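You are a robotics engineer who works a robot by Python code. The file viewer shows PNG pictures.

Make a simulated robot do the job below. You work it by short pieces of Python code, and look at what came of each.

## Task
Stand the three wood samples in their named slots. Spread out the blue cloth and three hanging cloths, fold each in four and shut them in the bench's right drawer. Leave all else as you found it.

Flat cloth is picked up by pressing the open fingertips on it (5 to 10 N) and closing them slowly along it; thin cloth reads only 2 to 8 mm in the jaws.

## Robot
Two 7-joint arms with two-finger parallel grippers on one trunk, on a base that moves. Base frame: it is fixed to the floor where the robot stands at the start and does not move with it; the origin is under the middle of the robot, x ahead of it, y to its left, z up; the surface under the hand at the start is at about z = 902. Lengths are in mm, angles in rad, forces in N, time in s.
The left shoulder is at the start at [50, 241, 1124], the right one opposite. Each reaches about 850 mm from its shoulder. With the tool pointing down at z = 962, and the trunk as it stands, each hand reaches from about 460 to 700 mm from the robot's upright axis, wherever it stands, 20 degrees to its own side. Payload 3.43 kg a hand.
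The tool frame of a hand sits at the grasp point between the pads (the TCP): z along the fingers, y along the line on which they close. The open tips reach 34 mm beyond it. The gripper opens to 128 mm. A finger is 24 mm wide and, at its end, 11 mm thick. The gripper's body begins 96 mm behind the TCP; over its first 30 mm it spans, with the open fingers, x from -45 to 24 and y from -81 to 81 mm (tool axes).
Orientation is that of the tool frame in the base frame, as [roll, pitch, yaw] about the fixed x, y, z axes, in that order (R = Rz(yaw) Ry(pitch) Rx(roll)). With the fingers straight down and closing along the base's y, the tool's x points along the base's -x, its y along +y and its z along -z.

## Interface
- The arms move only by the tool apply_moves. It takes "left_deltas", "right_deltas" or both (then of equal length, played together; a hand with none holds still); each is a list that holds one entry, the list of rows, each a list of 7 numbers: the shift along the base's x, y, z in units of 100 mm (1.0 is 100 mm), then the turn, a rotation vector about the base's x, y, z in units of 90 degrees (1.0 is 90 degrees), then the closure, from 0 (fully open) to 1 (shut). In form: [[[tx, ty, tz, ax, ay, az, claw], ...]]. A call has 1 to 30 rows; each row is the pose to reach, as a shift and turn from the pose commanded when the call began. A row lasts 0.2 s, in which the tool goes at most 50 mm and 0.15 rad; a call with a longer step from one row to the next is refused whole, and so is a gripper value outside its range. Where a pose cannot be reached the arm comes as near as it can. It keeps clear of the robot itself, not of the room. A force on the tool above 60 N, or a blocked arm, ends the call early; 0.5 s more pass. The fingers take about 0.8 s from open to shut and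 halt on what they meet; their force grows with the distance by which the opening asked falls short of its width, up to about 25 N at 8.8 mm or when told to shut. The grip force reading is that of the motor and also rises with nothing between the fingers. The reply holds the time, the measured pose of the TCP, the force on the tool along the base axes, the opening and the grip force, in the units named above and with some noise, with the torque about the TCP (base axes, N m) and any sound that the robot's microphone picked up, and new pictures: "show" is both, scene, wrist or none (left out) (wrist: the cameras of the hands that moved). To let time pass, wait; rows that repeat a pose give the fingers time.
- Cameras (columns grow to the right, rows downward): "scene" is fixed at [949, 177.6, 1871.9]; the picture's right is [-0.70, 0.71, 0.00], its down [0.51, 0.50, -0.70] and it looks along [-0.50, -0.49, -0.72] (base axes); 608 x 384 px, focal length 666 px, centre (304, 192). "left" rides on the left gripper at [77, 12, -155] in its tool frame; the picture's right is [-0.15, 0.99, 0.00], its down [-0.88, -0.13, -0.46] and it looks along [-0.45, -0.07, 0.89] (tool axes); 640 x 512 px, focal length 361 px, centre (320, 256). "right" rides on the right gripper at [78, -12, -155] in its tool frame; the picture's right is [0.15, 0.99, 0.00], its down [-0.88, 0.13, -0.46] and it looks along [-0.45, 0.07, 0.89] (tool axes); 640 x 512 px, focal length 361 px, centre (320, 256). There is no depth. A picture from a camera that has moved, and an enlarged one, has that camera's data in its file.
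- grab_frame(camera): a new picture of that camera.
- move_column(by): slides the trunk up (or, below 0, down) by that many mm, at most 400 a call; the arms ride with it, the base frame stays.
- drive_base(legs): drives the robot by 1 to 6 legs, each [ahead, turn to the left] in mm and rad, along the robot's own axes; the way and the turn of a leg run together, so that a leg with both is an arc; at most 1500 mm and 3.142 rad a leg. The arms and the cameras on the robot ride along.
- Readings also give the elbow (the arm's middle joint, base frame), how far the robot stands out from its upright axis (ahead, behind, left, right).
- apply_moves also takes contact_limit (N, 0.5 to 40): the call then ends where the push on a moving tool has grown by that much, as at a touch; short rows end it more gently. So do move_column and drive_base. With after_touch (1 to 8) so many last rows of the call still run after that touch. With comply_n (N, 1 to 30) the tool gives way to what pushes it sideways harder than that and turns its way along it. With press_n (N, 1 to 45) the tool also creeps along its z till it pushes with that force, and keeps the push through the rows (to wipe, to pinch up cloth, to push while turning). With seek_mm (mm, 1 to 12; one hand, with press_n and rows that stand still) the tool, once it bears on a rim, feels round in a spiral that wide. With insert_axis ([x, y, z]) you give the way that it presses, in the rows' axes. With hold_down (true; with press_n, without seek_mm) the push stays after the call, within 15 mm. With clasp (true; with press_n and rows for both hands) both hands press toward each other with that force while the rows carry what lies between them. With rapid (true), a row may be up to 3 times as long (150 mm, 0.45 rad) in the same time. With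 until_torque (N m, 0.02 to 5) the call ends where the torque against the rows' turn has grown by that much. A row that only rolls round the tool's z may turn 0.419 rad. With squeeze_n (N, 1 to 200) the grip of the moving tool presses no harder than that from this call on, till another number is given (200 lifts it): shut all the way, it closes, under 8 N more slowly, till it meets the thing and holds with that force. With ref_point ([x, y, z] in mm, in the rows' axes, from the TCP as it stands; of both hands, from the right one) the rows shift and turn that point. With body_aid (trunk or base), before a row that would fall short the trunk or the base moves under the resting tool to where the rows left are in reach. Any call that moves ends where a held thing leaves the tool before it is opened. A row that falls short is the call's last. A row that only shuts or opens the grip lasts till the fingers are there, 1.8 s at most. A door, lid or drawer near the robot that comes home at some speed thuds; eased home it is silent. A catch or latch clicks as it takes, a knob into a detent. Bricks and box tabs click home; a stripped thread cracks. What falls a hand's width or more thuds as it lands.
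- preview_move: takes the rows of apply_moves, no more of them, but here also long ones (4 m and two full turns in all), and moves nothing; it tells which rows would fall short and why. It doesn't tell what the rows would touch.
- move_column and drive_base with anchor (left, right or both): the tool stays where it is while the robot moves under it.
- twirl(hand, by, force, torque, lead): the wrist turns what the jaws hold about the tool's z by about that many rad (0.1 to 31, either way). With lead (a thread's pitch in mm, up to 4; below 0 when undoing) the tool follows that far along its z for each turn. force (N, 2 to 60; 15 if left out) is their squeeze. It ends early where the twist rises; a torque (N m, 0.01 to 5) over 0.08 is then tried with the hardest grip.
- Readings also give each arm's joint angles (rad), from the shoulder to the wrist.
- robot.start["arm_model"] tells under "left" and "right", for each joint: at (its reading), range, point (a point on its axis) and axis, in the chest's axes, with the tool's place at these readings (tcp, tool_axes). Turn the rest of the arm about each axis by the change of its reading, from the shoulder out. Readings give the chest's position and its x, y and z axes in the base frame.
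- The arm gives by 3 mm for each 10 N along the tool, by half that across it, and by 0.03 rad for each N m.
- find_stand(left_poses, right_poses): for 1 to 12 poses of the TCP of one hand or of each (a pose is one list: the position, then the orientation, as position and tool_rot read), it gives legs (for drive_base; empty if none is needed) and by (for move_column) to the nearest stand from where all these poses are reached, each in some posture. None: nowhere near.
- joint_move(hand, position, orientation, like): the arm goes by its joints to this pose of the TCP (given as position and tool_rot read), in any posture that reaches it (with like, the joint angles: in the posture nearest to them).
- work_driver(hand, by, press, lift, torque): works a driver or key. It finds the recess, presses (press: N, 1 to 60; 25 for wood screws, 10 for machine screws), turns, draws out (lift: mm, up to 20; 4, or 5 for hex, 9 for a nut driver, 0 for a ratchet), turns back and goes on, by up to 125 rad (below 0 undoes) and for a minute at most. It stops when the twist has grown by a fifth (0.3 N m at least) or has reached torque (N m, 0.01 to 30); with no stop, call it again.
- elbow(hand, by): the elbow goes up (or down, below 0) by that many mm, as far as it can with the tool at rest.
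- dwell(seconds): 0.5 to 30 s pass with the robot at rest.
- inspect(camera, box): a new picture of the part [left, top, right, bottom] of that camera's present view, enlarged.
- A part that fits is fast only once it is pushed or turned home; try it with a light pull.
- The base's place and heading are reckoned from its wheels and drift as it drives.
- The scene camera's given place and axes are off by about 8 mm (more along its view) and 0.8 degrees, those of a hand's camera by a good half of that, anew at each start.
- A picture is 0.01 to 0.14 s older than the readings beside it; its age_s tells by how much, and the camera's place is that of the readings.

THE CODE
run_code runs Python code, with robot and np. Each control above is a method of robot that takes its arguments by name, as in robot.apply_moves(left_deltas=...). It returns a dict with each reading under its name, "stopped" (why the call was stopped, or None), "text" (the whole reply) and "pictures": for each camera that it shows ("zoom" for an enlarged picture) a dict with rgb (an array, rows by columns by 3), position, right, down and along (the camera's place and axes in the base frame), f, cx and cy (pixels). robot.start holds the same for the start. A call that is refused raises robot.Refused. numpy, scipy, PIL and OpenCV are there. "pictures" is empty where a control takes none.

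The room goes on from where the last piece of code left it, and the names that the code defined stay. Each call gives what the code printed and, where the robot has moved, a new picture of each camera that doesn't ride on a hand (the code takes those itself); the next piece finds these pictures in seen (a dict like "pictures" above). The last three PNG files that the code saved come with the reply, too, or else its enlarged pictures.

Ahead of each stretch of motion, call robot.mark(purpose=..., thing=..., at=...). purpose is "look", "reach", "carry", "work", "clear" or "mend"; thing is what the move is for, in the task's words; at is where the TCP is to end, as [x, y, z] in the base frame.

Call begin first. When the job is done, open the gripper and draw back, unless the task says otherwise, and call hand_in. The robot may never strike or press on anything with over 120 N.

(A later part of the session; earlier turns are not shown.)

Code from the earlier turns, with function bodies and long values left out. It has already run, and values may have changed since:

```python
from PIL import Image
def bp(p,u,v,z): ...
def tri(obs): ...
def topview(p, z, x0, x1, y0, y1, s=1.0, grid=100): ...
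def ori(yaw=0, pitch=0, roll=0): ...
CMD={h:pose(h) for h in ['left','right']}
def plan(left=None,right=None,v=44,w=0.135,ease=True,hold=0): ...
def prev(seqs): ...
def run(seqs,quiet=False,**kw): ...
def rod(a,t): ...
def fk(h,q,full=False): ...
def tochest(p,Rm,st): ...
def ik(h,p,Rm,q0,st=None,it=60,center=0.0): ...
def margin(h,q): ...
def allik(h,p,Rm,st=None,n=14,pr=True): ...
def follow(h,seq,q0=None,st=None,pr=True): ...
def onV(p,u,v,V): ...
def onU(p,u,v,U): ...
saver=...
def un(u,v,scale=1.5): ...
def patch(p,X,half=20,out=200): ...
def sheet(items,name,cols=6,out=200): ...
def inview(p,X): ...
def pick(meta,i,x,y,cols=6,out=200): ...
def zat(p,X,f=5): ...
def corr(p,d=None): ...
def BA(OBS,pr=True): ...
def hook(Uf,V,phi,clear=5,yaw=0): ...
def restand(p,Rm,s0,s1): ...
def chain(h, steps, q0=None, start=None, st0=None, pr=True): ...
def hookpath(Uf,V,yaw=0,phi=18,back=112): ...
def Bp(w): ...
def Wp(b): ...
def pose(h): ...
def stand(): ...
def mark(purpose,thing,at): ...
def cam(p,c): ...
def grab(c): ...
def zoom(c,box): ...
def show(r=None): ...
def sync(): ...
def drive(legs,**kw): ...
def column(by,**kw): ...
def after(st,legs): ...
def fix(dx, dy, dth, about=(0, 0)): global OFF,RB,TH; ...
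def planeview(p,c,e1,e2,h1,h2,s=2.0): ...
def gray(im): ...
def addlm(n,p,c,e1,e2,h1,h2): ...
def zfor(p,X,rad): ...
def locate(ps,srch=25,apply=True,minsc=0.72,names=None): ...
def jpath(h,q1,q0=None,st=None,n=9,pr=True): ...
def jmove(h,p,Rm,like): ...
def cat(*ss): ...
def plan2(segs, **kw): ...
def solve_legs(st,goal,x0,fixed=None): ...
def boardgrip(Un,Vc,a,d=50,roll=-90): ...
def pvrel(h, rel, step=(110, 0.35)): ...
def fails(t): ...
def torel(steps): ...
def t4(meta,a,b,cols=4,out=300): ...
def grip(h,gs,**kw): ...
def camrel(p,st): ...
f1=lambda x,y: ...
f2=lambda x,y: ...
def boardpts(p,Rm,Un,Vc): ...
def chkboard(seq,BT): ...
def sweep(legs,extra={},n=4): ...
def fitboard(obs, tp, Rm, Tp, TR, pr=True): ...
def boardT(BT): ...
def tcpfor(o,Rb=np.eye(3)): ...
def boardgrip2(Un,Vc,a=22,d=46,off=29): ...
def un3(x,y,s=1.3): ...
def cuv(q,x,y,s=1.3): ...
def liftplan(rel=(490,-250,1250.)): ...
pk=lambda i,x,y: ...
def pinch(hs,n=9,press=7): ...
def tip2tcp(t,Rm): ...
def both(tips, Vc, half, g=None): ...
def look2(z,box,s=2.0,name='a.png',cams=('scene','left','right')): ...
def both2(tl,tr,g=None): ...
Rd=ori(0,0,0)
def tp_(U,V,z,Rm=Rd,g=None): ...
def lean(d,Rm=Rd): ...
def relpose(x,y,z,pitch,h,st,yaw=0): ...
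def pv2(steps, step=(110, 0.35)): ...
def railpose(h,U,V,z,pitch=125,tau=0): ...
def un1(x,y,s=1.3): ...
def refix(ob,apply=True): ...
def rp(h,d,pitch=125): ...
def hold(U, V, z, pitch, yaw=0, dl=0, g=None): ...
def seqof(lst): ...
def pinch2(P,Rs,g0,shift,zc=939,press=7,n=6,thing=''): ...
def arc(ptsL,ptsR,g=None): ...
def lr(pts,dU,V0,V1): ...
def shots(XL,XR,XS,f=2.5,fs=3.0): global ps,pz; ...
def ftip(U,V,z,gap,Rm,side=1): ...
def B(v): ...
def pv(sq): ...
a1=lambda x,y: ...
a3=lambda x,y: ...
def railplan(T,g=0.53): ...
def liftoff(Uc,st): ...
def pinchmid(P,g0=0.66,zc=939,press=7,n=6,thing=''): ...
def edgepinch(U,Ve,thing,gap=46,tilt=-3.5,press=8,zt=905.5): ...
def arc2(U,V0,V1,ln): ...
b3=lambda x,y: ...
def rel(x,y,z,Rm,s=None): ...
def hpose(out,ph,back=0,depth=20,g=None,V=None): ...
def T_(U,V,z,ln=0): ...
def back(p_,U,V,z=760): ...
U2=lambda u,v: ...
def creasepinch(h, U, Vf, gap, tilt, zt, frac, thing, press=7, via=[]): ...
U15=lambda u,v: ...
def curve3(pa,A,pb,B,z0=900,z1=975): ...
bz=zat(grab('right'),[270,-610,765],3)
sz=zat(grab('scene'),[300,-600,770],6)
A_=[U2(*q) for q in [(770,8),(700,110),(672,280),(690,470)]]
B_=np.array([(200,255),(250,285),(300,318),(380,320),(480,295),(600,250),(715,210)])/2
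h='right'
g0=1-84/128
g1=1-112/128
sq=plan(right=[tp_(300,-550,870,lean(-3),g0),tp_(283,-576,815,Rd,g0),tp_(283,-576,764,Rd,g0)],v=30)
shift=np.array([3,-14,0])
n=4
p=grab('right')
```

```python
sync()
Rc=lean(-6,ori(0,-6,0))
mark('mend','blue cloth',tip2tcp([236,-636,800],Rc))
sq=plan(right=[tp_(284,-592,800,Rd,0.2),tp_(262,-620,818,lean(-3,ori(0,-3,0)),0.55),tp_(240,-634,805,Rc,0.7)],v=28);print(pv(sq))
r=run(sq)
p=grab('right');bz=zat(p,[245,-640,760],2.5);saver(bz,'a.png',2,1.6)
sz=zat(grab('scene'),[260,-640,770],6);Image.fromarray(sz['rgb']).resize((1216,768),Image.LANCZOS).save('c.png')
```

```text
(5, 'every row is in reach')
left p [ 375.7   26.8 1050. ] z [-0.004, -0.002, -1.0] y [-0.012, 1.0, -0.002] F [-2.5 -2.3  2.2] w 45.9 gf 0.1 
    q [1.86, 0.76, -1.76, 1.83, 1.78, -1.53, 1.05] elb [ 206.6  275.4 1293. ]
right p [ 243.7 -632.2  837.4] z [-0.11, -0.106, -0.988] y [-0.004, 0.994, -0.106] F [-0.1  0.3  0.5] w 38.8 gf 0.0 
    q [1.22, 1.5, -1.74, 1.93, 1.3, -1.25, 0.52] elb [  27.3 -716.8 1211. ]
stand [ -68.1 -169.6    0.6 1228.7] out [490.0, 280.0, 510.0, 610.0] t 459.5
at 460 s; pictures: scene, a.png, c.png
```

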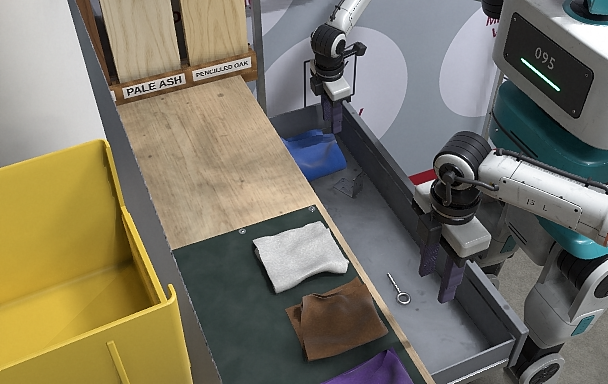

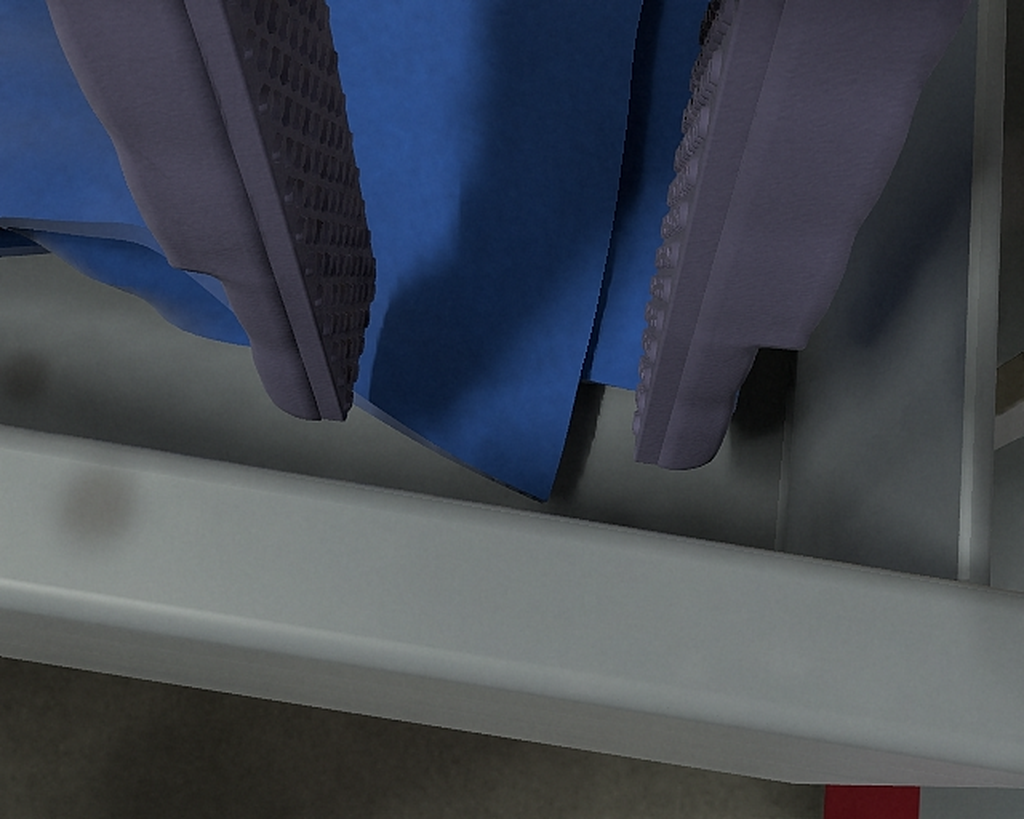

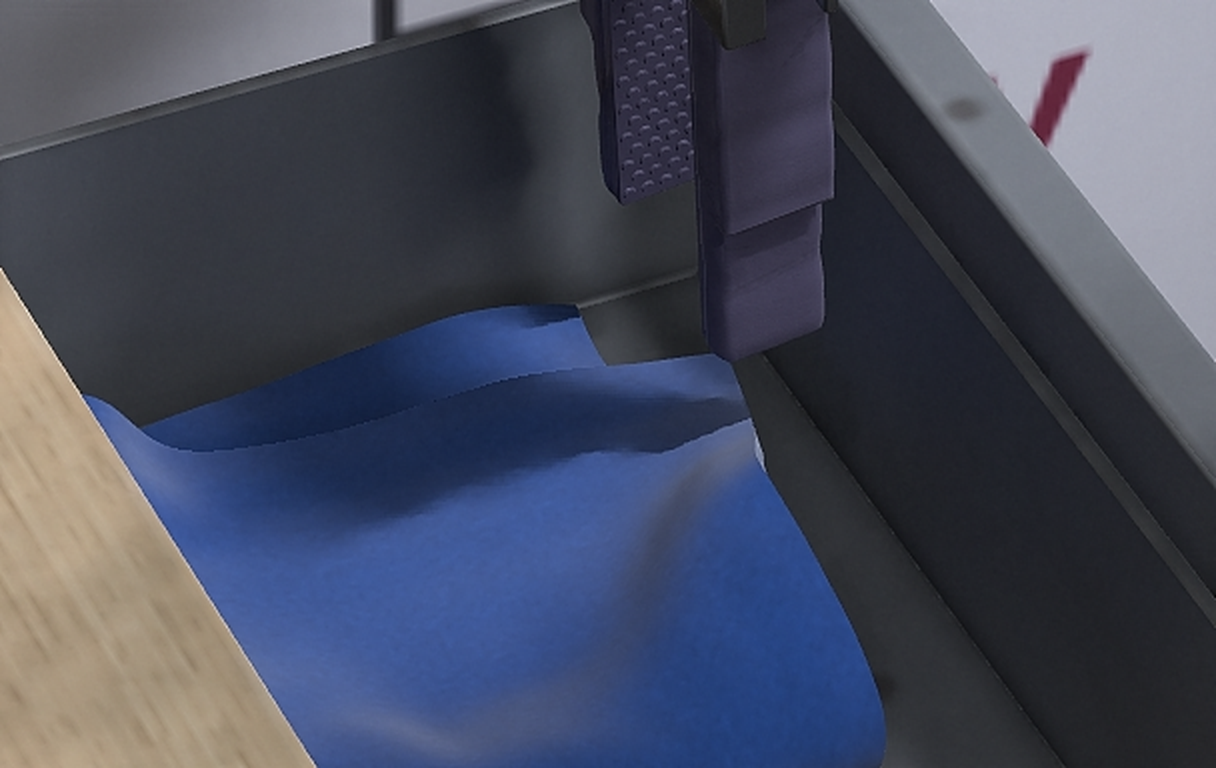

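```python
print('L4 corner',tri([(bz,*U2(547,501)),(sz,726/2,352/2)]))
for x in curve3(bz,[U2(*q) for q in [(480,470),(420,437),(365,402)]],sz,np.array([(726,352),(748,405),(757,440),(766,472),(810,555)])/2,745,800): print(x)
for x in curve3(bz,[U2(*q) for q in [(565,440),(583,380),(600,290),(620,170)]],sz,np.array([(726,352),(608,366),(520,376),(400,412),(300,440)])/2,745,800): print(x)
print('L3 near edge',bp(bz,*U2(610,385),756),'wall foot',bp(bz,*U2(785,480),745.5),'front top inner',bp(bz,*U2(500,490),858))
```

```text
L4 corner (array([ 229.7, -648.9,  761.5]), [array([-1.,  1.]), array([0.9, 0.3])])
([233.0, -637.0, 762.0], 0.2)
([236.0, -626.0, 766.0], 0.2)
([239.0, -616.0, 769.0], 0.1)
([240.0, -650.0, 762.0], 0.5)
([251.0, -652.0, 764.0], 0.4)
([266.0, -652.0, 766.0], 0.3)
([289.0, -653.0, 768.0], 0.2)
L3 near edge [ 252.7 -657.6  756. ] wall foot [ 243.5 -693.   745.5] front top inner [ 210.9 -634.8  858. ]
at 460 s; pictures: none, as the robot has not moved
```

```python
sync();Rc=ori(0,-6,0);g0=1-39/128
mark('mend','blue cloth',tip2tcp([239,-622,751],Rc))
sq=plan(right=[tp_(239,-637.5,775,Rc,g0),tp_(239,-637.5,751,Rc,g0)],v=20)
p0=sq['right'][-1][0]
sq['right']+=[(p0+[0,15*k/3,0],Rc,g0+(1-g0)*k/3 if k<3 else 1.0) for k in (1,2,3)]+[(p0+[0,15,0],Rc,1.0)]
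print(pv(sq));r=run(sq)
p=grab('right');bz=zat(p,[250,-625,760],2);saver(bz,'a.png',2,1.6)
sz=zat(grab('scene'),[260,-620,770],6);Image.fromarray(sz['rgb']).resize((1216,768),Image.LANCZOS).save('c.png')
```

```text
(7, 'every row is in reach')
left p [ 375.5   27.  1050. ] z [-0.004, -0.002, -1.0] y [-0.012, 1.0, -0.002] F [-2.2 -3.1  0.9] w 45.9 gf 0.0 
    q [1.86, 0.76, -1.76, 1.83, 1.78, -1.53, 1.05] elb [ 206.6  275.4 1293. ]
right p [ 242.6 -621.4  785.6] z [-0.103, -0.005, -0.995] y [0.005, 1.0, -0.006] F [-0.1 -0.4  2.8] w 5.1 gf 15.1 
    q [1.11, 1.43, -1.77, 1.81, 1.37, -1.05, 0.45] elb [  43.3 -713.6 1198. ]
stand [ -68.1 -169.6    0.6 1228.7] out [490.0, 280.0, 510.0, 600.0] t 462.1
at 462 s; pictures: scene, a.png, c.png
```

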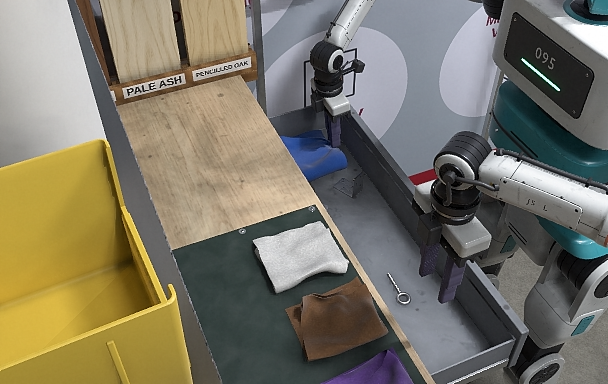

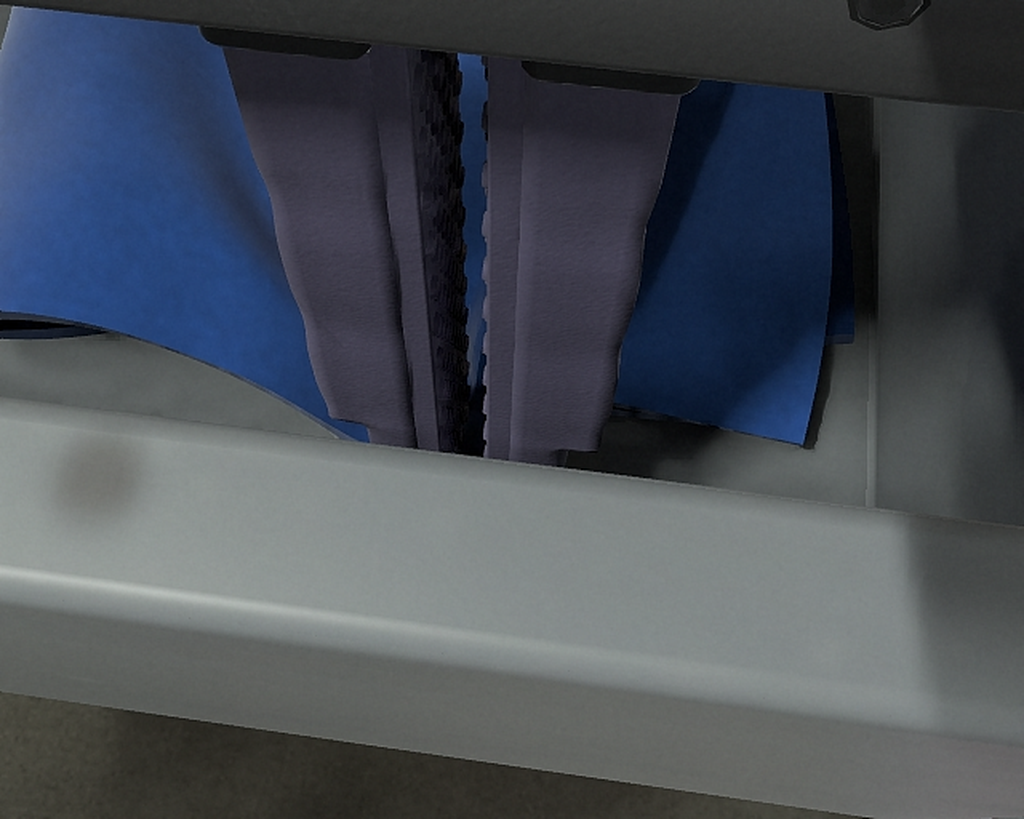

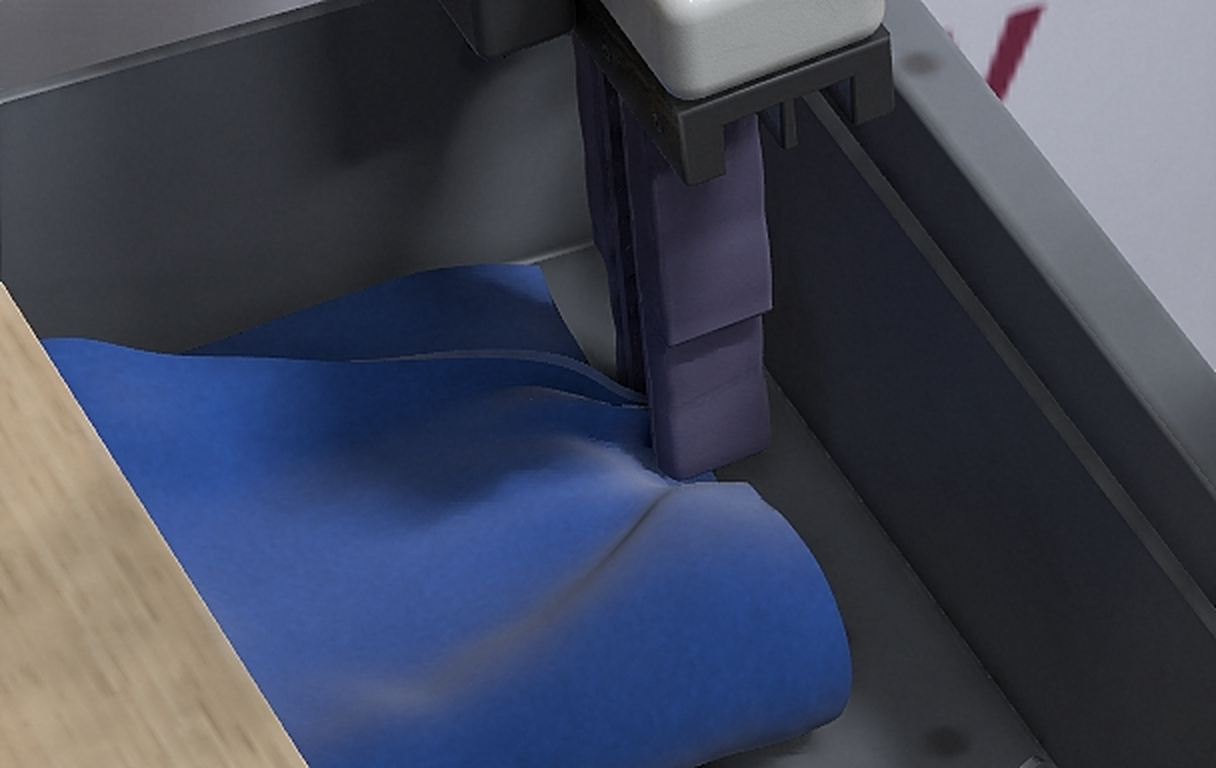

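```python
sync()
mark('mend','blue cloth',tip2tcp([259,-658,770],ori(0,-3,0)))
sq=plan(right=[tp_(243,-628,772,Rc,1.0),tp_(254,-648,777,ori(0,-4,0),1.0),tp_(260,-659,771,ori(0,-3,0),1.0)],v=16)
print(pv(sq));r=run(sq)
p=grab('right');bz=zat(p,[280,-615,765],1.6);saver(bz,'a.png',2,1.6)
sz=zat(grab('scene'),[280,-610,770],5);Image.fromarray(sz['rgb']).resize((1216,768),Image.LANCZOS).save('c.png')
```

```text
(5, 'every row is in reach')
left p [ 375.6   26.8 1050.1] z [-0.004, -0.002, -1.0] y [-0.012, 1.0, -0.002] F [-2.1 -3.   0.8] w 45.9 gf 0.0 
    q [1.86, 0.76, -1.76, 1.83, 1.78, -1.53, 1.05] elb [ 206.6  275.4 1293. ]
right p [ 261.8 -659.5  804.8] z [-0.056, 0.0, -0.998] y [-0.003, 1.0, 0.0] F [ 0.8 -1.5 -0.4] w 5.1 gf 15.2 
    q [1.13, 1.48, -1.73, 1.73, 1.44, -1.05, 0.3] elb [  30.4 -716.6 1206. ]
stand [ -68.1 -169.6    0.6 1228.7] out [490.0, 280.0, 510.0, 600.0] t 463.4
at 463 s; pictures: scene, a.png, c.png
```

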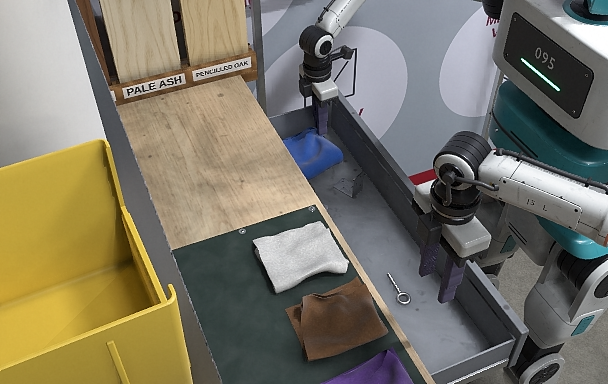

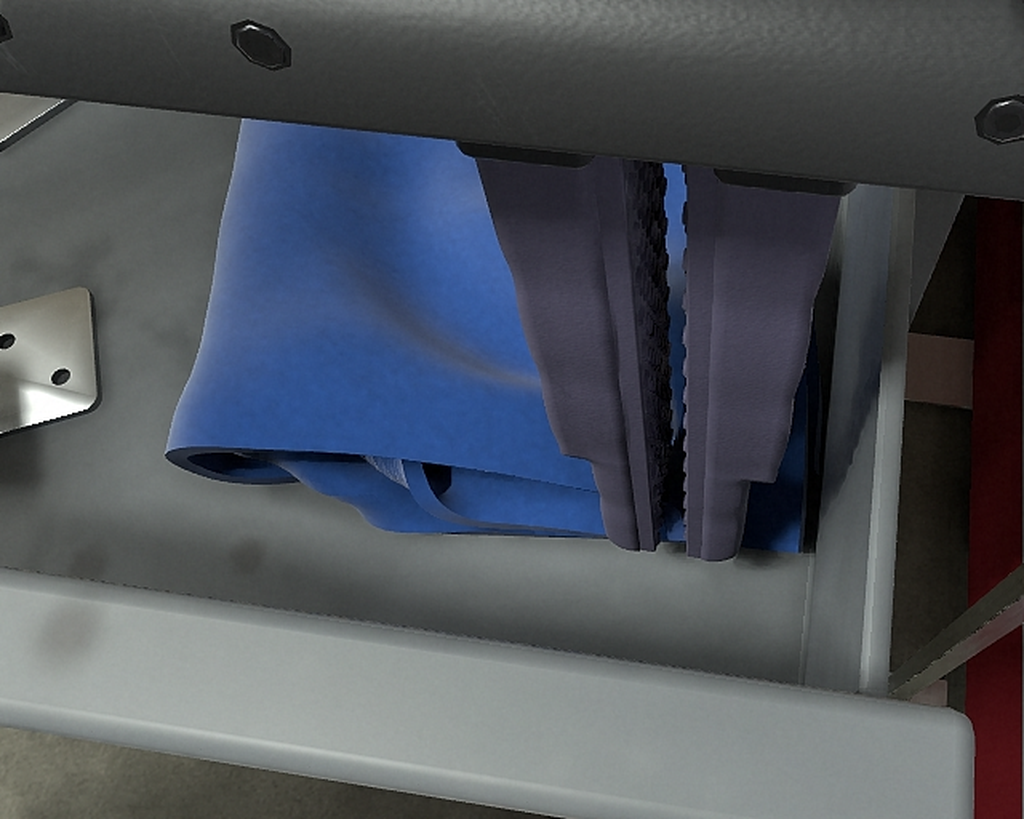

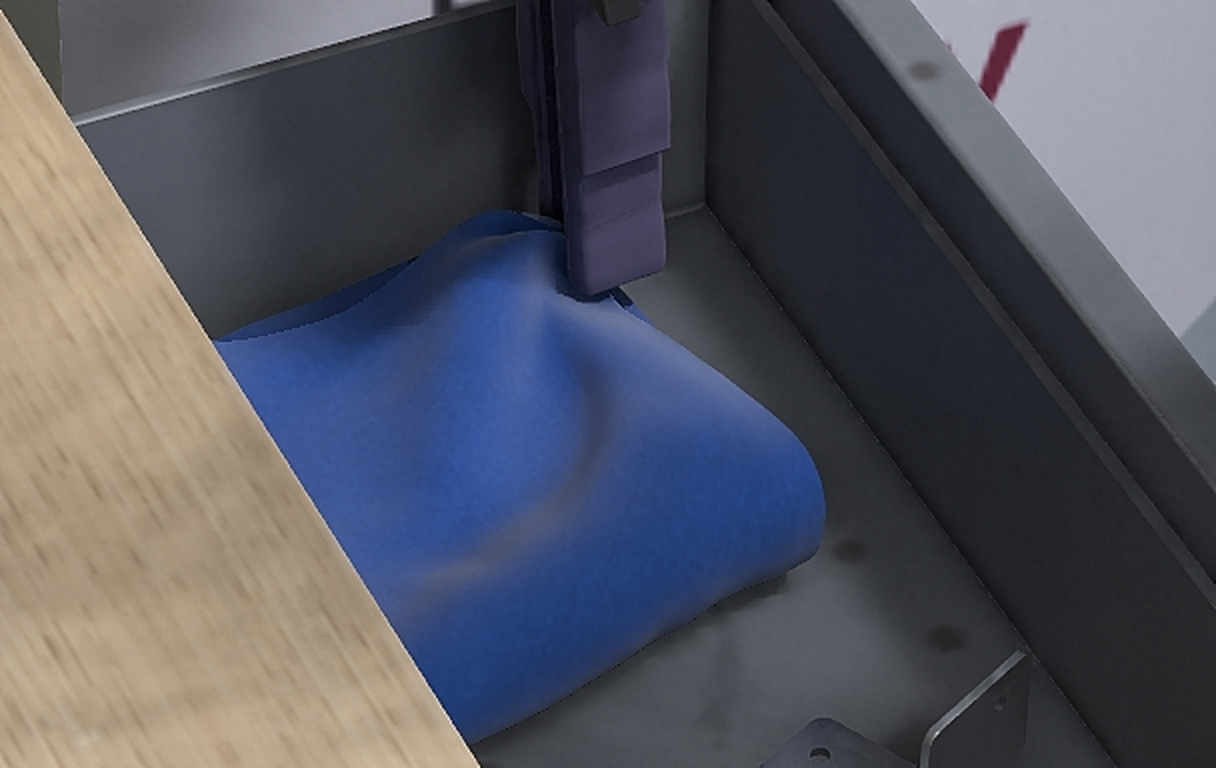

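```python
sync();p0,R0=CMD['right']
mark('clear','blue cloth',[300,-560,950])
sq=cat({'right':[(p0+[0,1,0],R0,0.79)]*2},plan(right=[(p0+[0,2,45],R0,0.79),([280,-610,915],Rd,0.72),([320,-540,965],lean(-8),0.66)],v=32))
print(pv(sq));r=run(sq)
p=grab('right')
sz=zat(grab('scene'),[280,-610,770],5);Image.fromarray(sz['rgb']).resize((1216,768),Image.LANCZOS).save('c.png')
Image.fromarray(topview(zat(p,[320,-600,757],1.7),757,200,460,-720,-420,3,50)).save('b.png')
```

```text
(11, 'every row is in reach')
left p [ 375.6   26.8 1050.1] z [-0.004, -0.002, -1.0] y [-0.012, 1.0, -0.002] F [-2.1 -3.   0.9] w 45.9 gf 0.1 
    q [1.86, 0.76, -1.76, 1.83, 1.78, -1.53, 1.05] elb [ 206.6  275.4 1293. ]
right p [ 320.1 -540.1  964.3] z [0.005, -0.137, -0.991] y [0.003, 0.991, -0.137] F [ 0.7 -0.4 -0.8] w 44.2 gf 0.0 
    q [1.46, 1.3, -1.55, 2.06, 1.4, -1.61, 0.78] elb [  90.4 -702.2 1217. ]
stand [ -68.1 -169.6    0.6 1228. ] out [490.0, 280.0, 510.0, 600.0] t 471.0
at 471 s; pictures: scene, c.png, b.png
```

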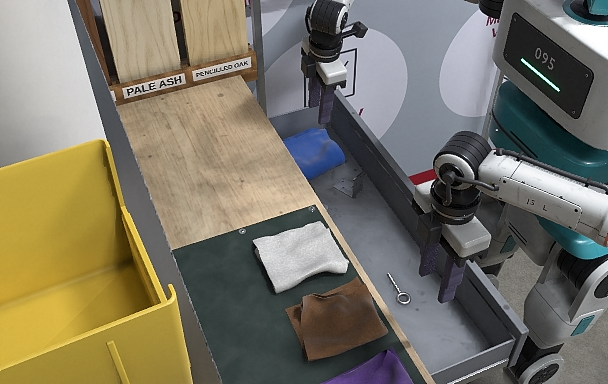

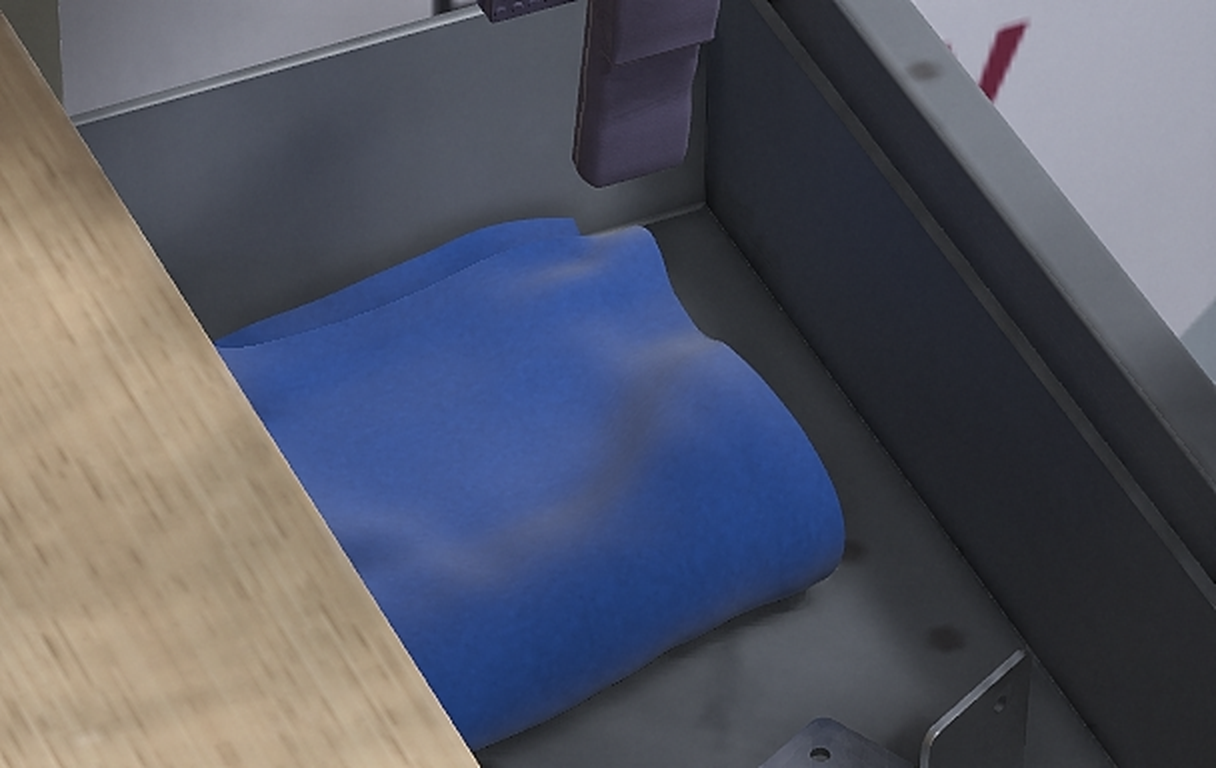

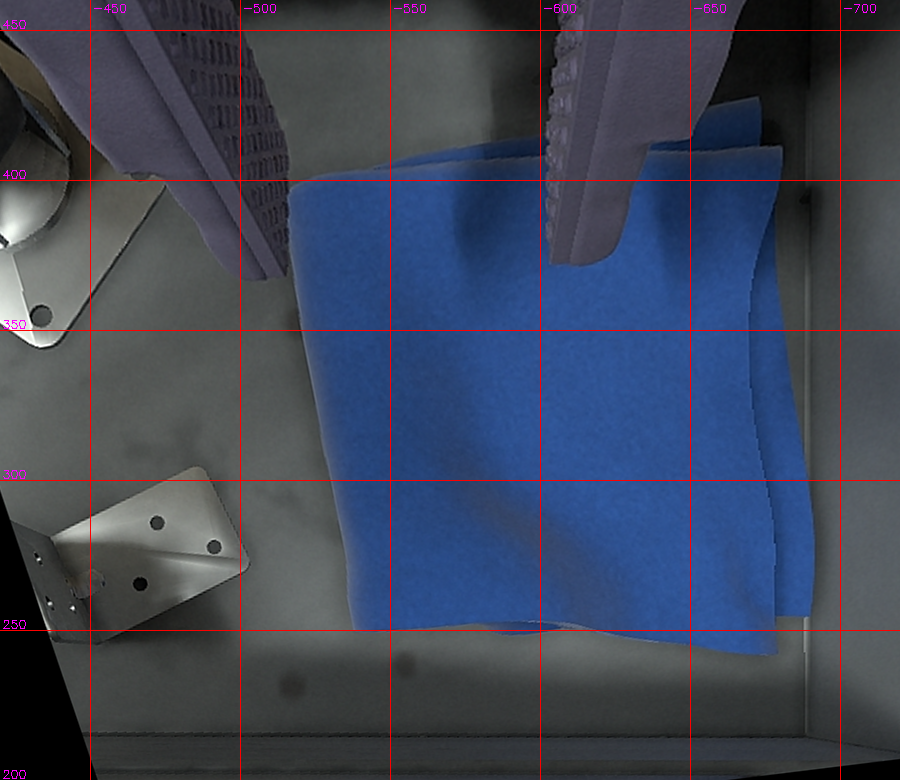

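```python
sync();g0=1-44/128
mark('reach','white cloth',[515,-160,945])
sq=plan(right=[([385,-380,1020],lean(-4),g0),([470,-215,1015],lean(-4),g0),([505,-165,1000],lean(-5),g0)],left=[([450,120,1050],Rd,0.64)],v=44)
print(pv(sq));r=run(sq)
ps=look2(912,(400,640,-320,220),2.2,cams=('right','left'))
saver(zat(ps['right'],[515,-190,912],1.8),'b.png',2,1.6)
```

```text
(12, 'every row is in reach')
left p [ 449.8  120.5 1049.8] z [0.005, -0.0, -1.0] y [-0.003, 1.0, -0.0] F [-1.1 -1.3  1.8] w 45.9 gf 0.1 
    q [1.83, 0.82, -1.77, 1.5, 1.74, -1.57, 0.66] elb [ 198.6  287.3 1282. ]
right p [ 504.7 -165.  1000.3] z [-0.003, -0.09, -0.996] y [-0.001, 0.996, -0.09] F [ 1.2 -1.2 -1.3] w 44.2 gf 0.0 
    q [1.57, -0.1, -1.52, 0.73, 1.48, -1.67, 0.84] elb [ 291.7 -355.3 1228. ]
stand [ -68.1 -169.6    0.6 1228. ] out [620.0, 280.0, 520.0, 300.0] t 474.1
at 474 s; pictures: scene, a.png, b.png
```

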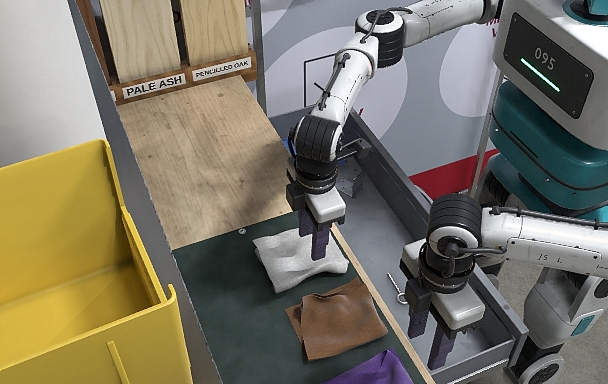

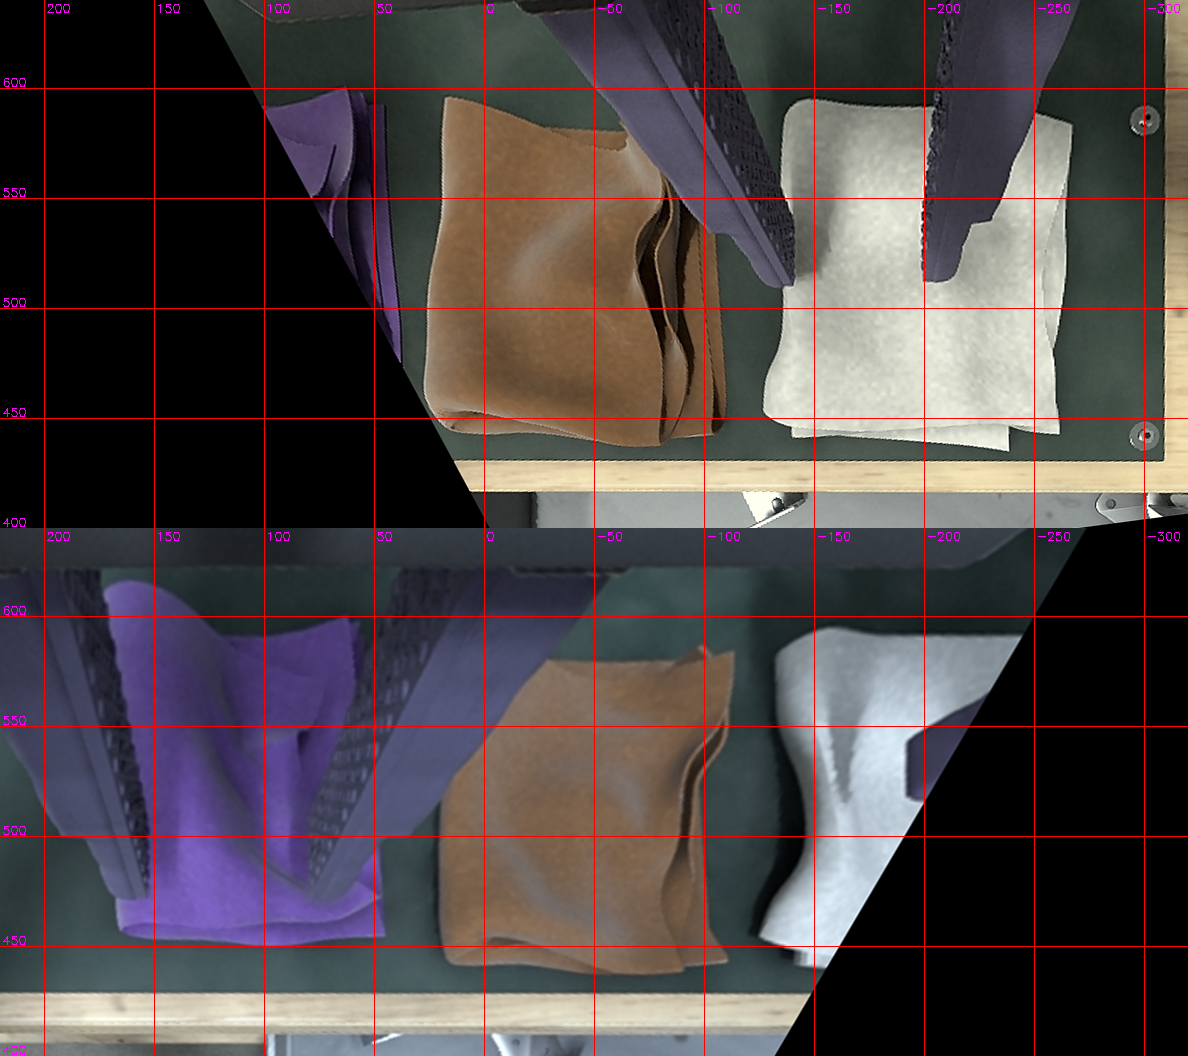

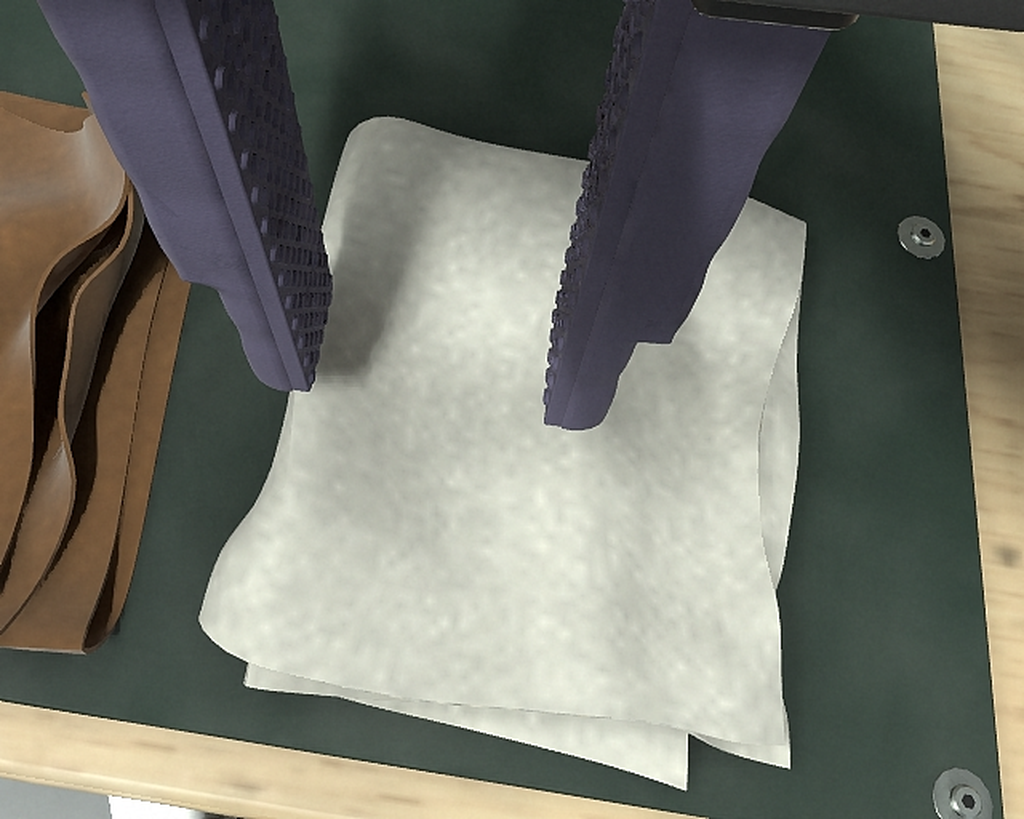

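```python
r=creasepinch('right',516,-134,48,-4,906.5,0.55,'white cloth',press=6)
p=grab('right');saver(zat(p,[515,-190,912],1.4),'a.png',2,1.5)
pz=zat(grab('scene'),[513,-190,920],4);Image.fromarray(pz['rgb']).resize((1216,768),Image.LANCZOS).save('c.png')
```

```text
left p [ 449.3  120.5 1050.2] z [0.005, -0.0, -1.0] y [-0.003, 1.0, -0.0] F [-1.  -1.3 -0.3] w 45.9 gf 0.0 
    q [1.83, 0.82, -1.77, 1.5, 1.74, -1.57, 0.66] elb [ 198.6  287.3 1282. ]
right p [ 515.9 -157.3  939.5] z [0.003, -0.072, -0.997] y [0.002, 0.997, -0.072] F [0.6 0.7 6. ] w 11.6 gf 24.6 
    q [1.46, -0.18, -1.53, 0.57, 1.41, -1.56, 0.76] elb [ 284.6 -332.3 1195. ]
stand [ -68.1 -169.6    0.6 1228.1] out [630.0, 280.0, 520.0, 300.0] t 478.4
at 478 s; pictures: scene, a.png, c.png
```

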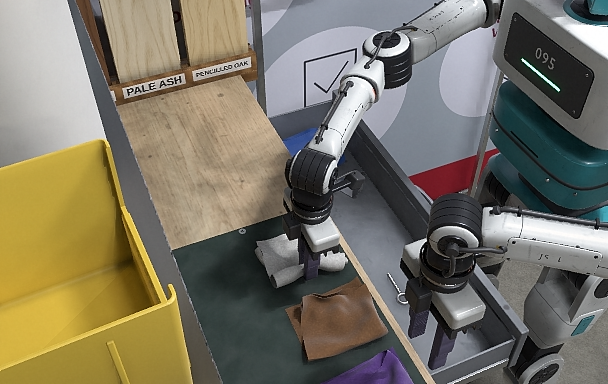

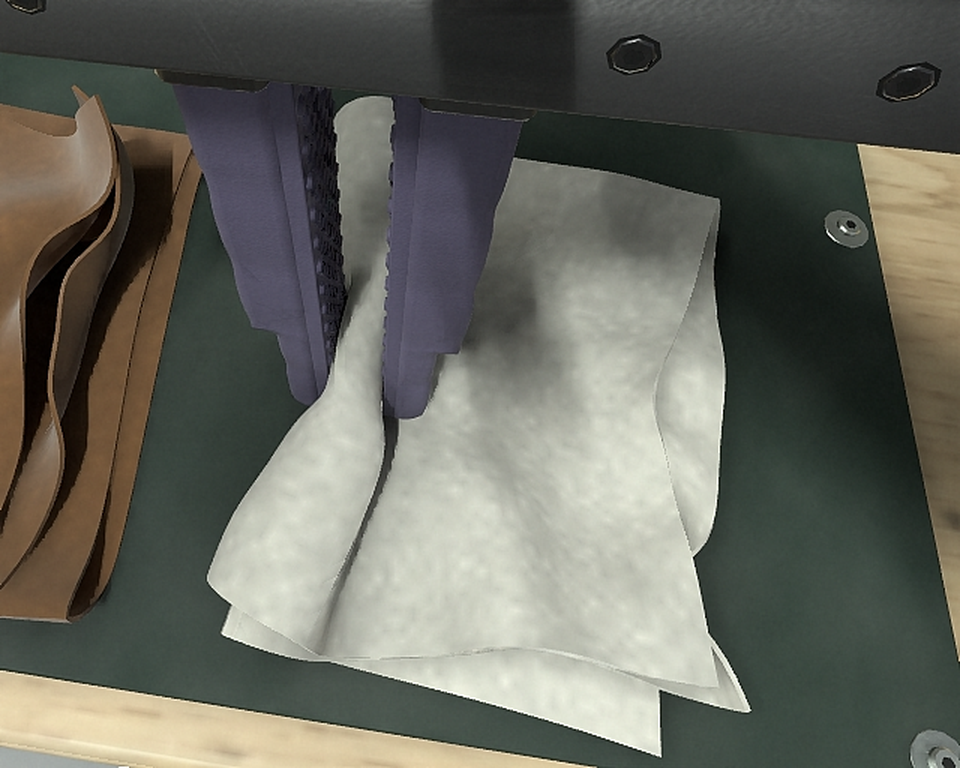

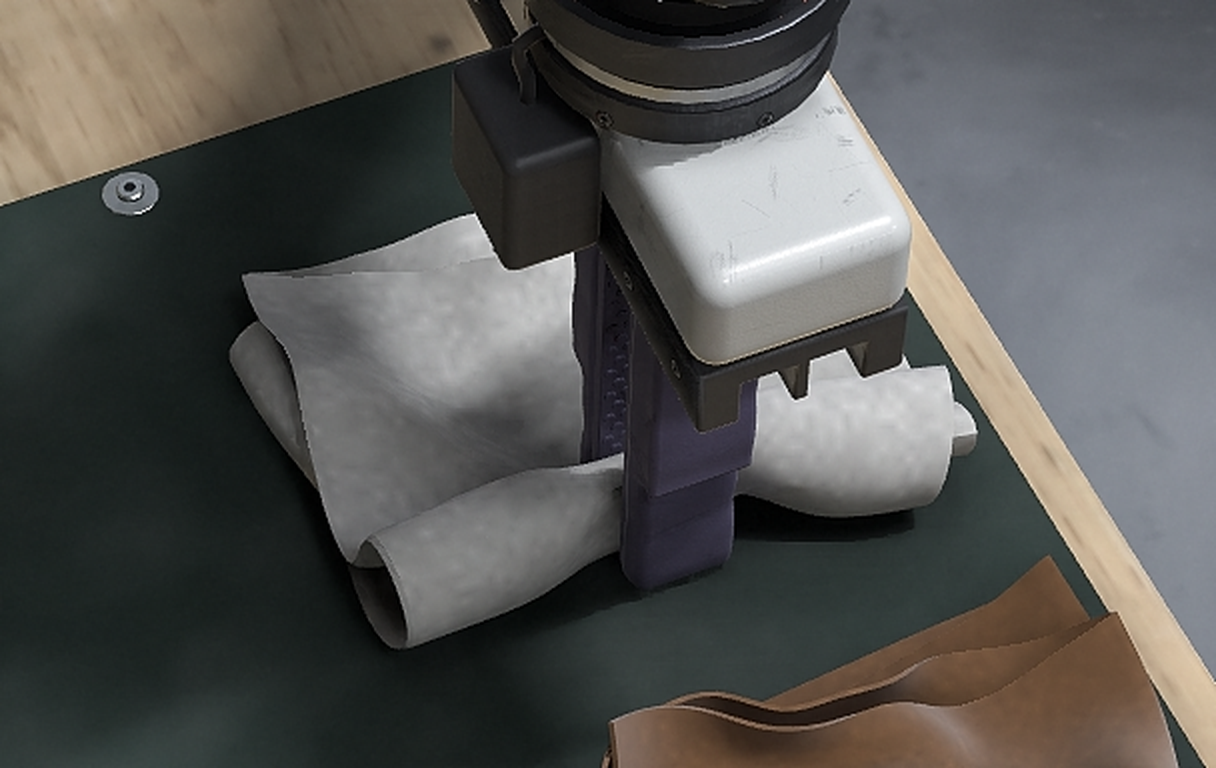

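```python
import inspect as _i
import io
sync();show()
ps=grab('scene');pr=grab('right');pl=grab('left')
saver(zat(ps,[400,-200,850],1.6),'a.png',0,1.5);saver(pr,'b.png');saver(pl,'c.png')
```

```text
left p [ 449.3  120.5 1050.2] z [0.005, -0.0, -1.0] y [-0.003, 1.0, -0.0] F [-1.  -1.3 -0.3] w 45.9 gf 0.0 
    q [1.83, 0.82, -1.77, 1.5, 1.74, -1.57, 0.66] elb [ 198.6  287.3 1282. ]
right p [ 515.9 -157.3  939.5] z [0.003, -0.072, -0.997] y [0.002, 0.997, -0.072] F [0.6 0.7 6. ] w 11.6 gf 24.6 
    q [1.46, -0.18, -1.53, 0.57, 1.41, -1.56, 0.76] elb [ 284.6 -332.3 1195. ]
stand [ -68.1 -169.6    0.6 1228.1] out [630.0, 280.0, 520.0, 300.0] t 478.4
at 478 s; pictures: a.png, b.png, c.png
```

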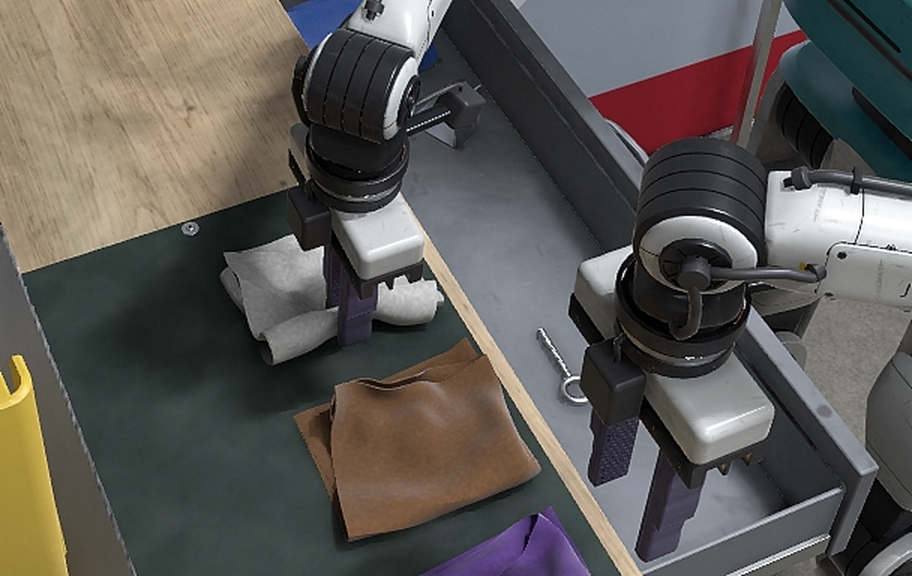

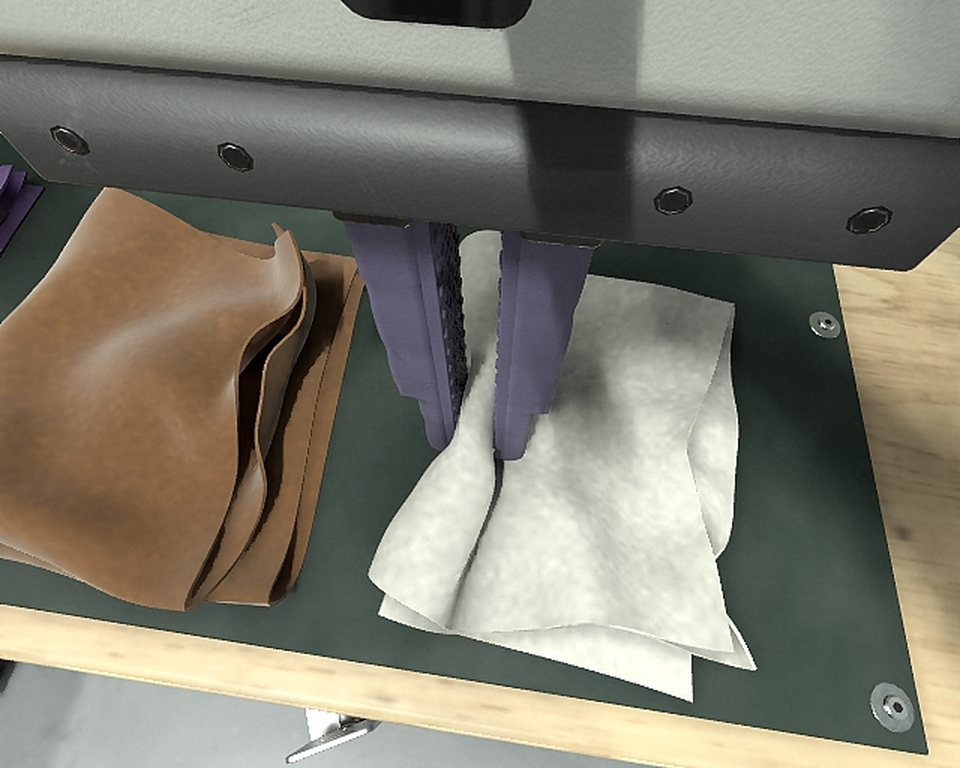

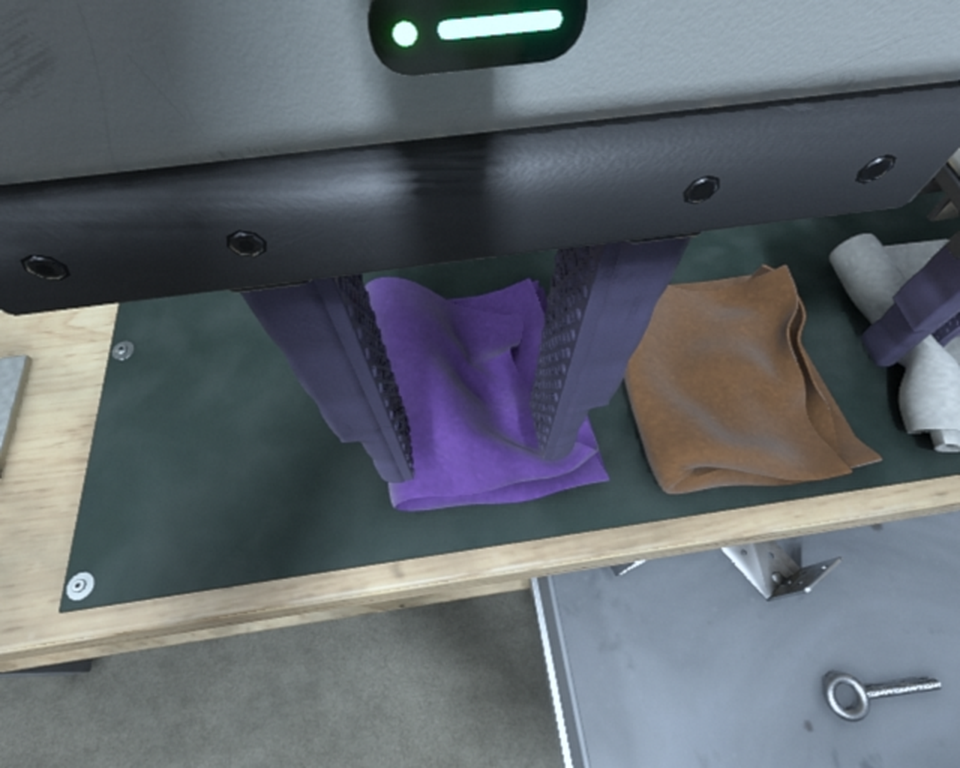

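```python
wp=[tp_(516,-170,950,lean(-4)),tp_(514,-205,1005,Rd),tp_(495,-240,1045,Rd),tp_(400,-295,1052,Rd),tp_(318,-335,1020,Rd),tp_(300,-352,950,Rd),tp_(300,-357,895,Rd)]
sq=plan(right=wp,v=30)
print(pv(sq))
if 'every' in pv(sq)[1]:
    mark('carry','white cloth',wp[-1][0]);r=run(sq)
    pr=grab('right');pl=grab('left');ps=grab('scene')
    saver(zat(ps,[300,-340,830],2.2),'a.png',0,1.5);saver(pr,'b.png');saver(pl,'c.png')
```

```text
(19, 'every row is in reach')
left p [ 449.8  120.5 1049.9] z [0.005, -0.0, -1.0] y [-0.003, 1.0, -0.0] F [-1.6 -4.6 -0.2] w 45.9 gf 0.0 
    q [1.82, 0.82, -1.78, 1.5, 1.74, -1.56, 0.66] elb [ 198.6  287.3 1285. ]
right p [ 300.  -357.8  925.2] z [-0.003, -0.0, -1.0] y [-0.005, 1.0, -0.0] F [-0.2 -1.5 -1.2] w 7.8 gf 19.9 
    q [1.33, 0.9, -1.55, 2.14, 1.36, -1.51, 1.26] elb [ 191.4 -636.9 1183. ]
stand [ -68.1 -169.6    0.6 1232.3] out [570.0, 280.0, 520.0, 530.0] t 482.8
at 483 s; pictures: scene, a.png, b.png, c.png
```

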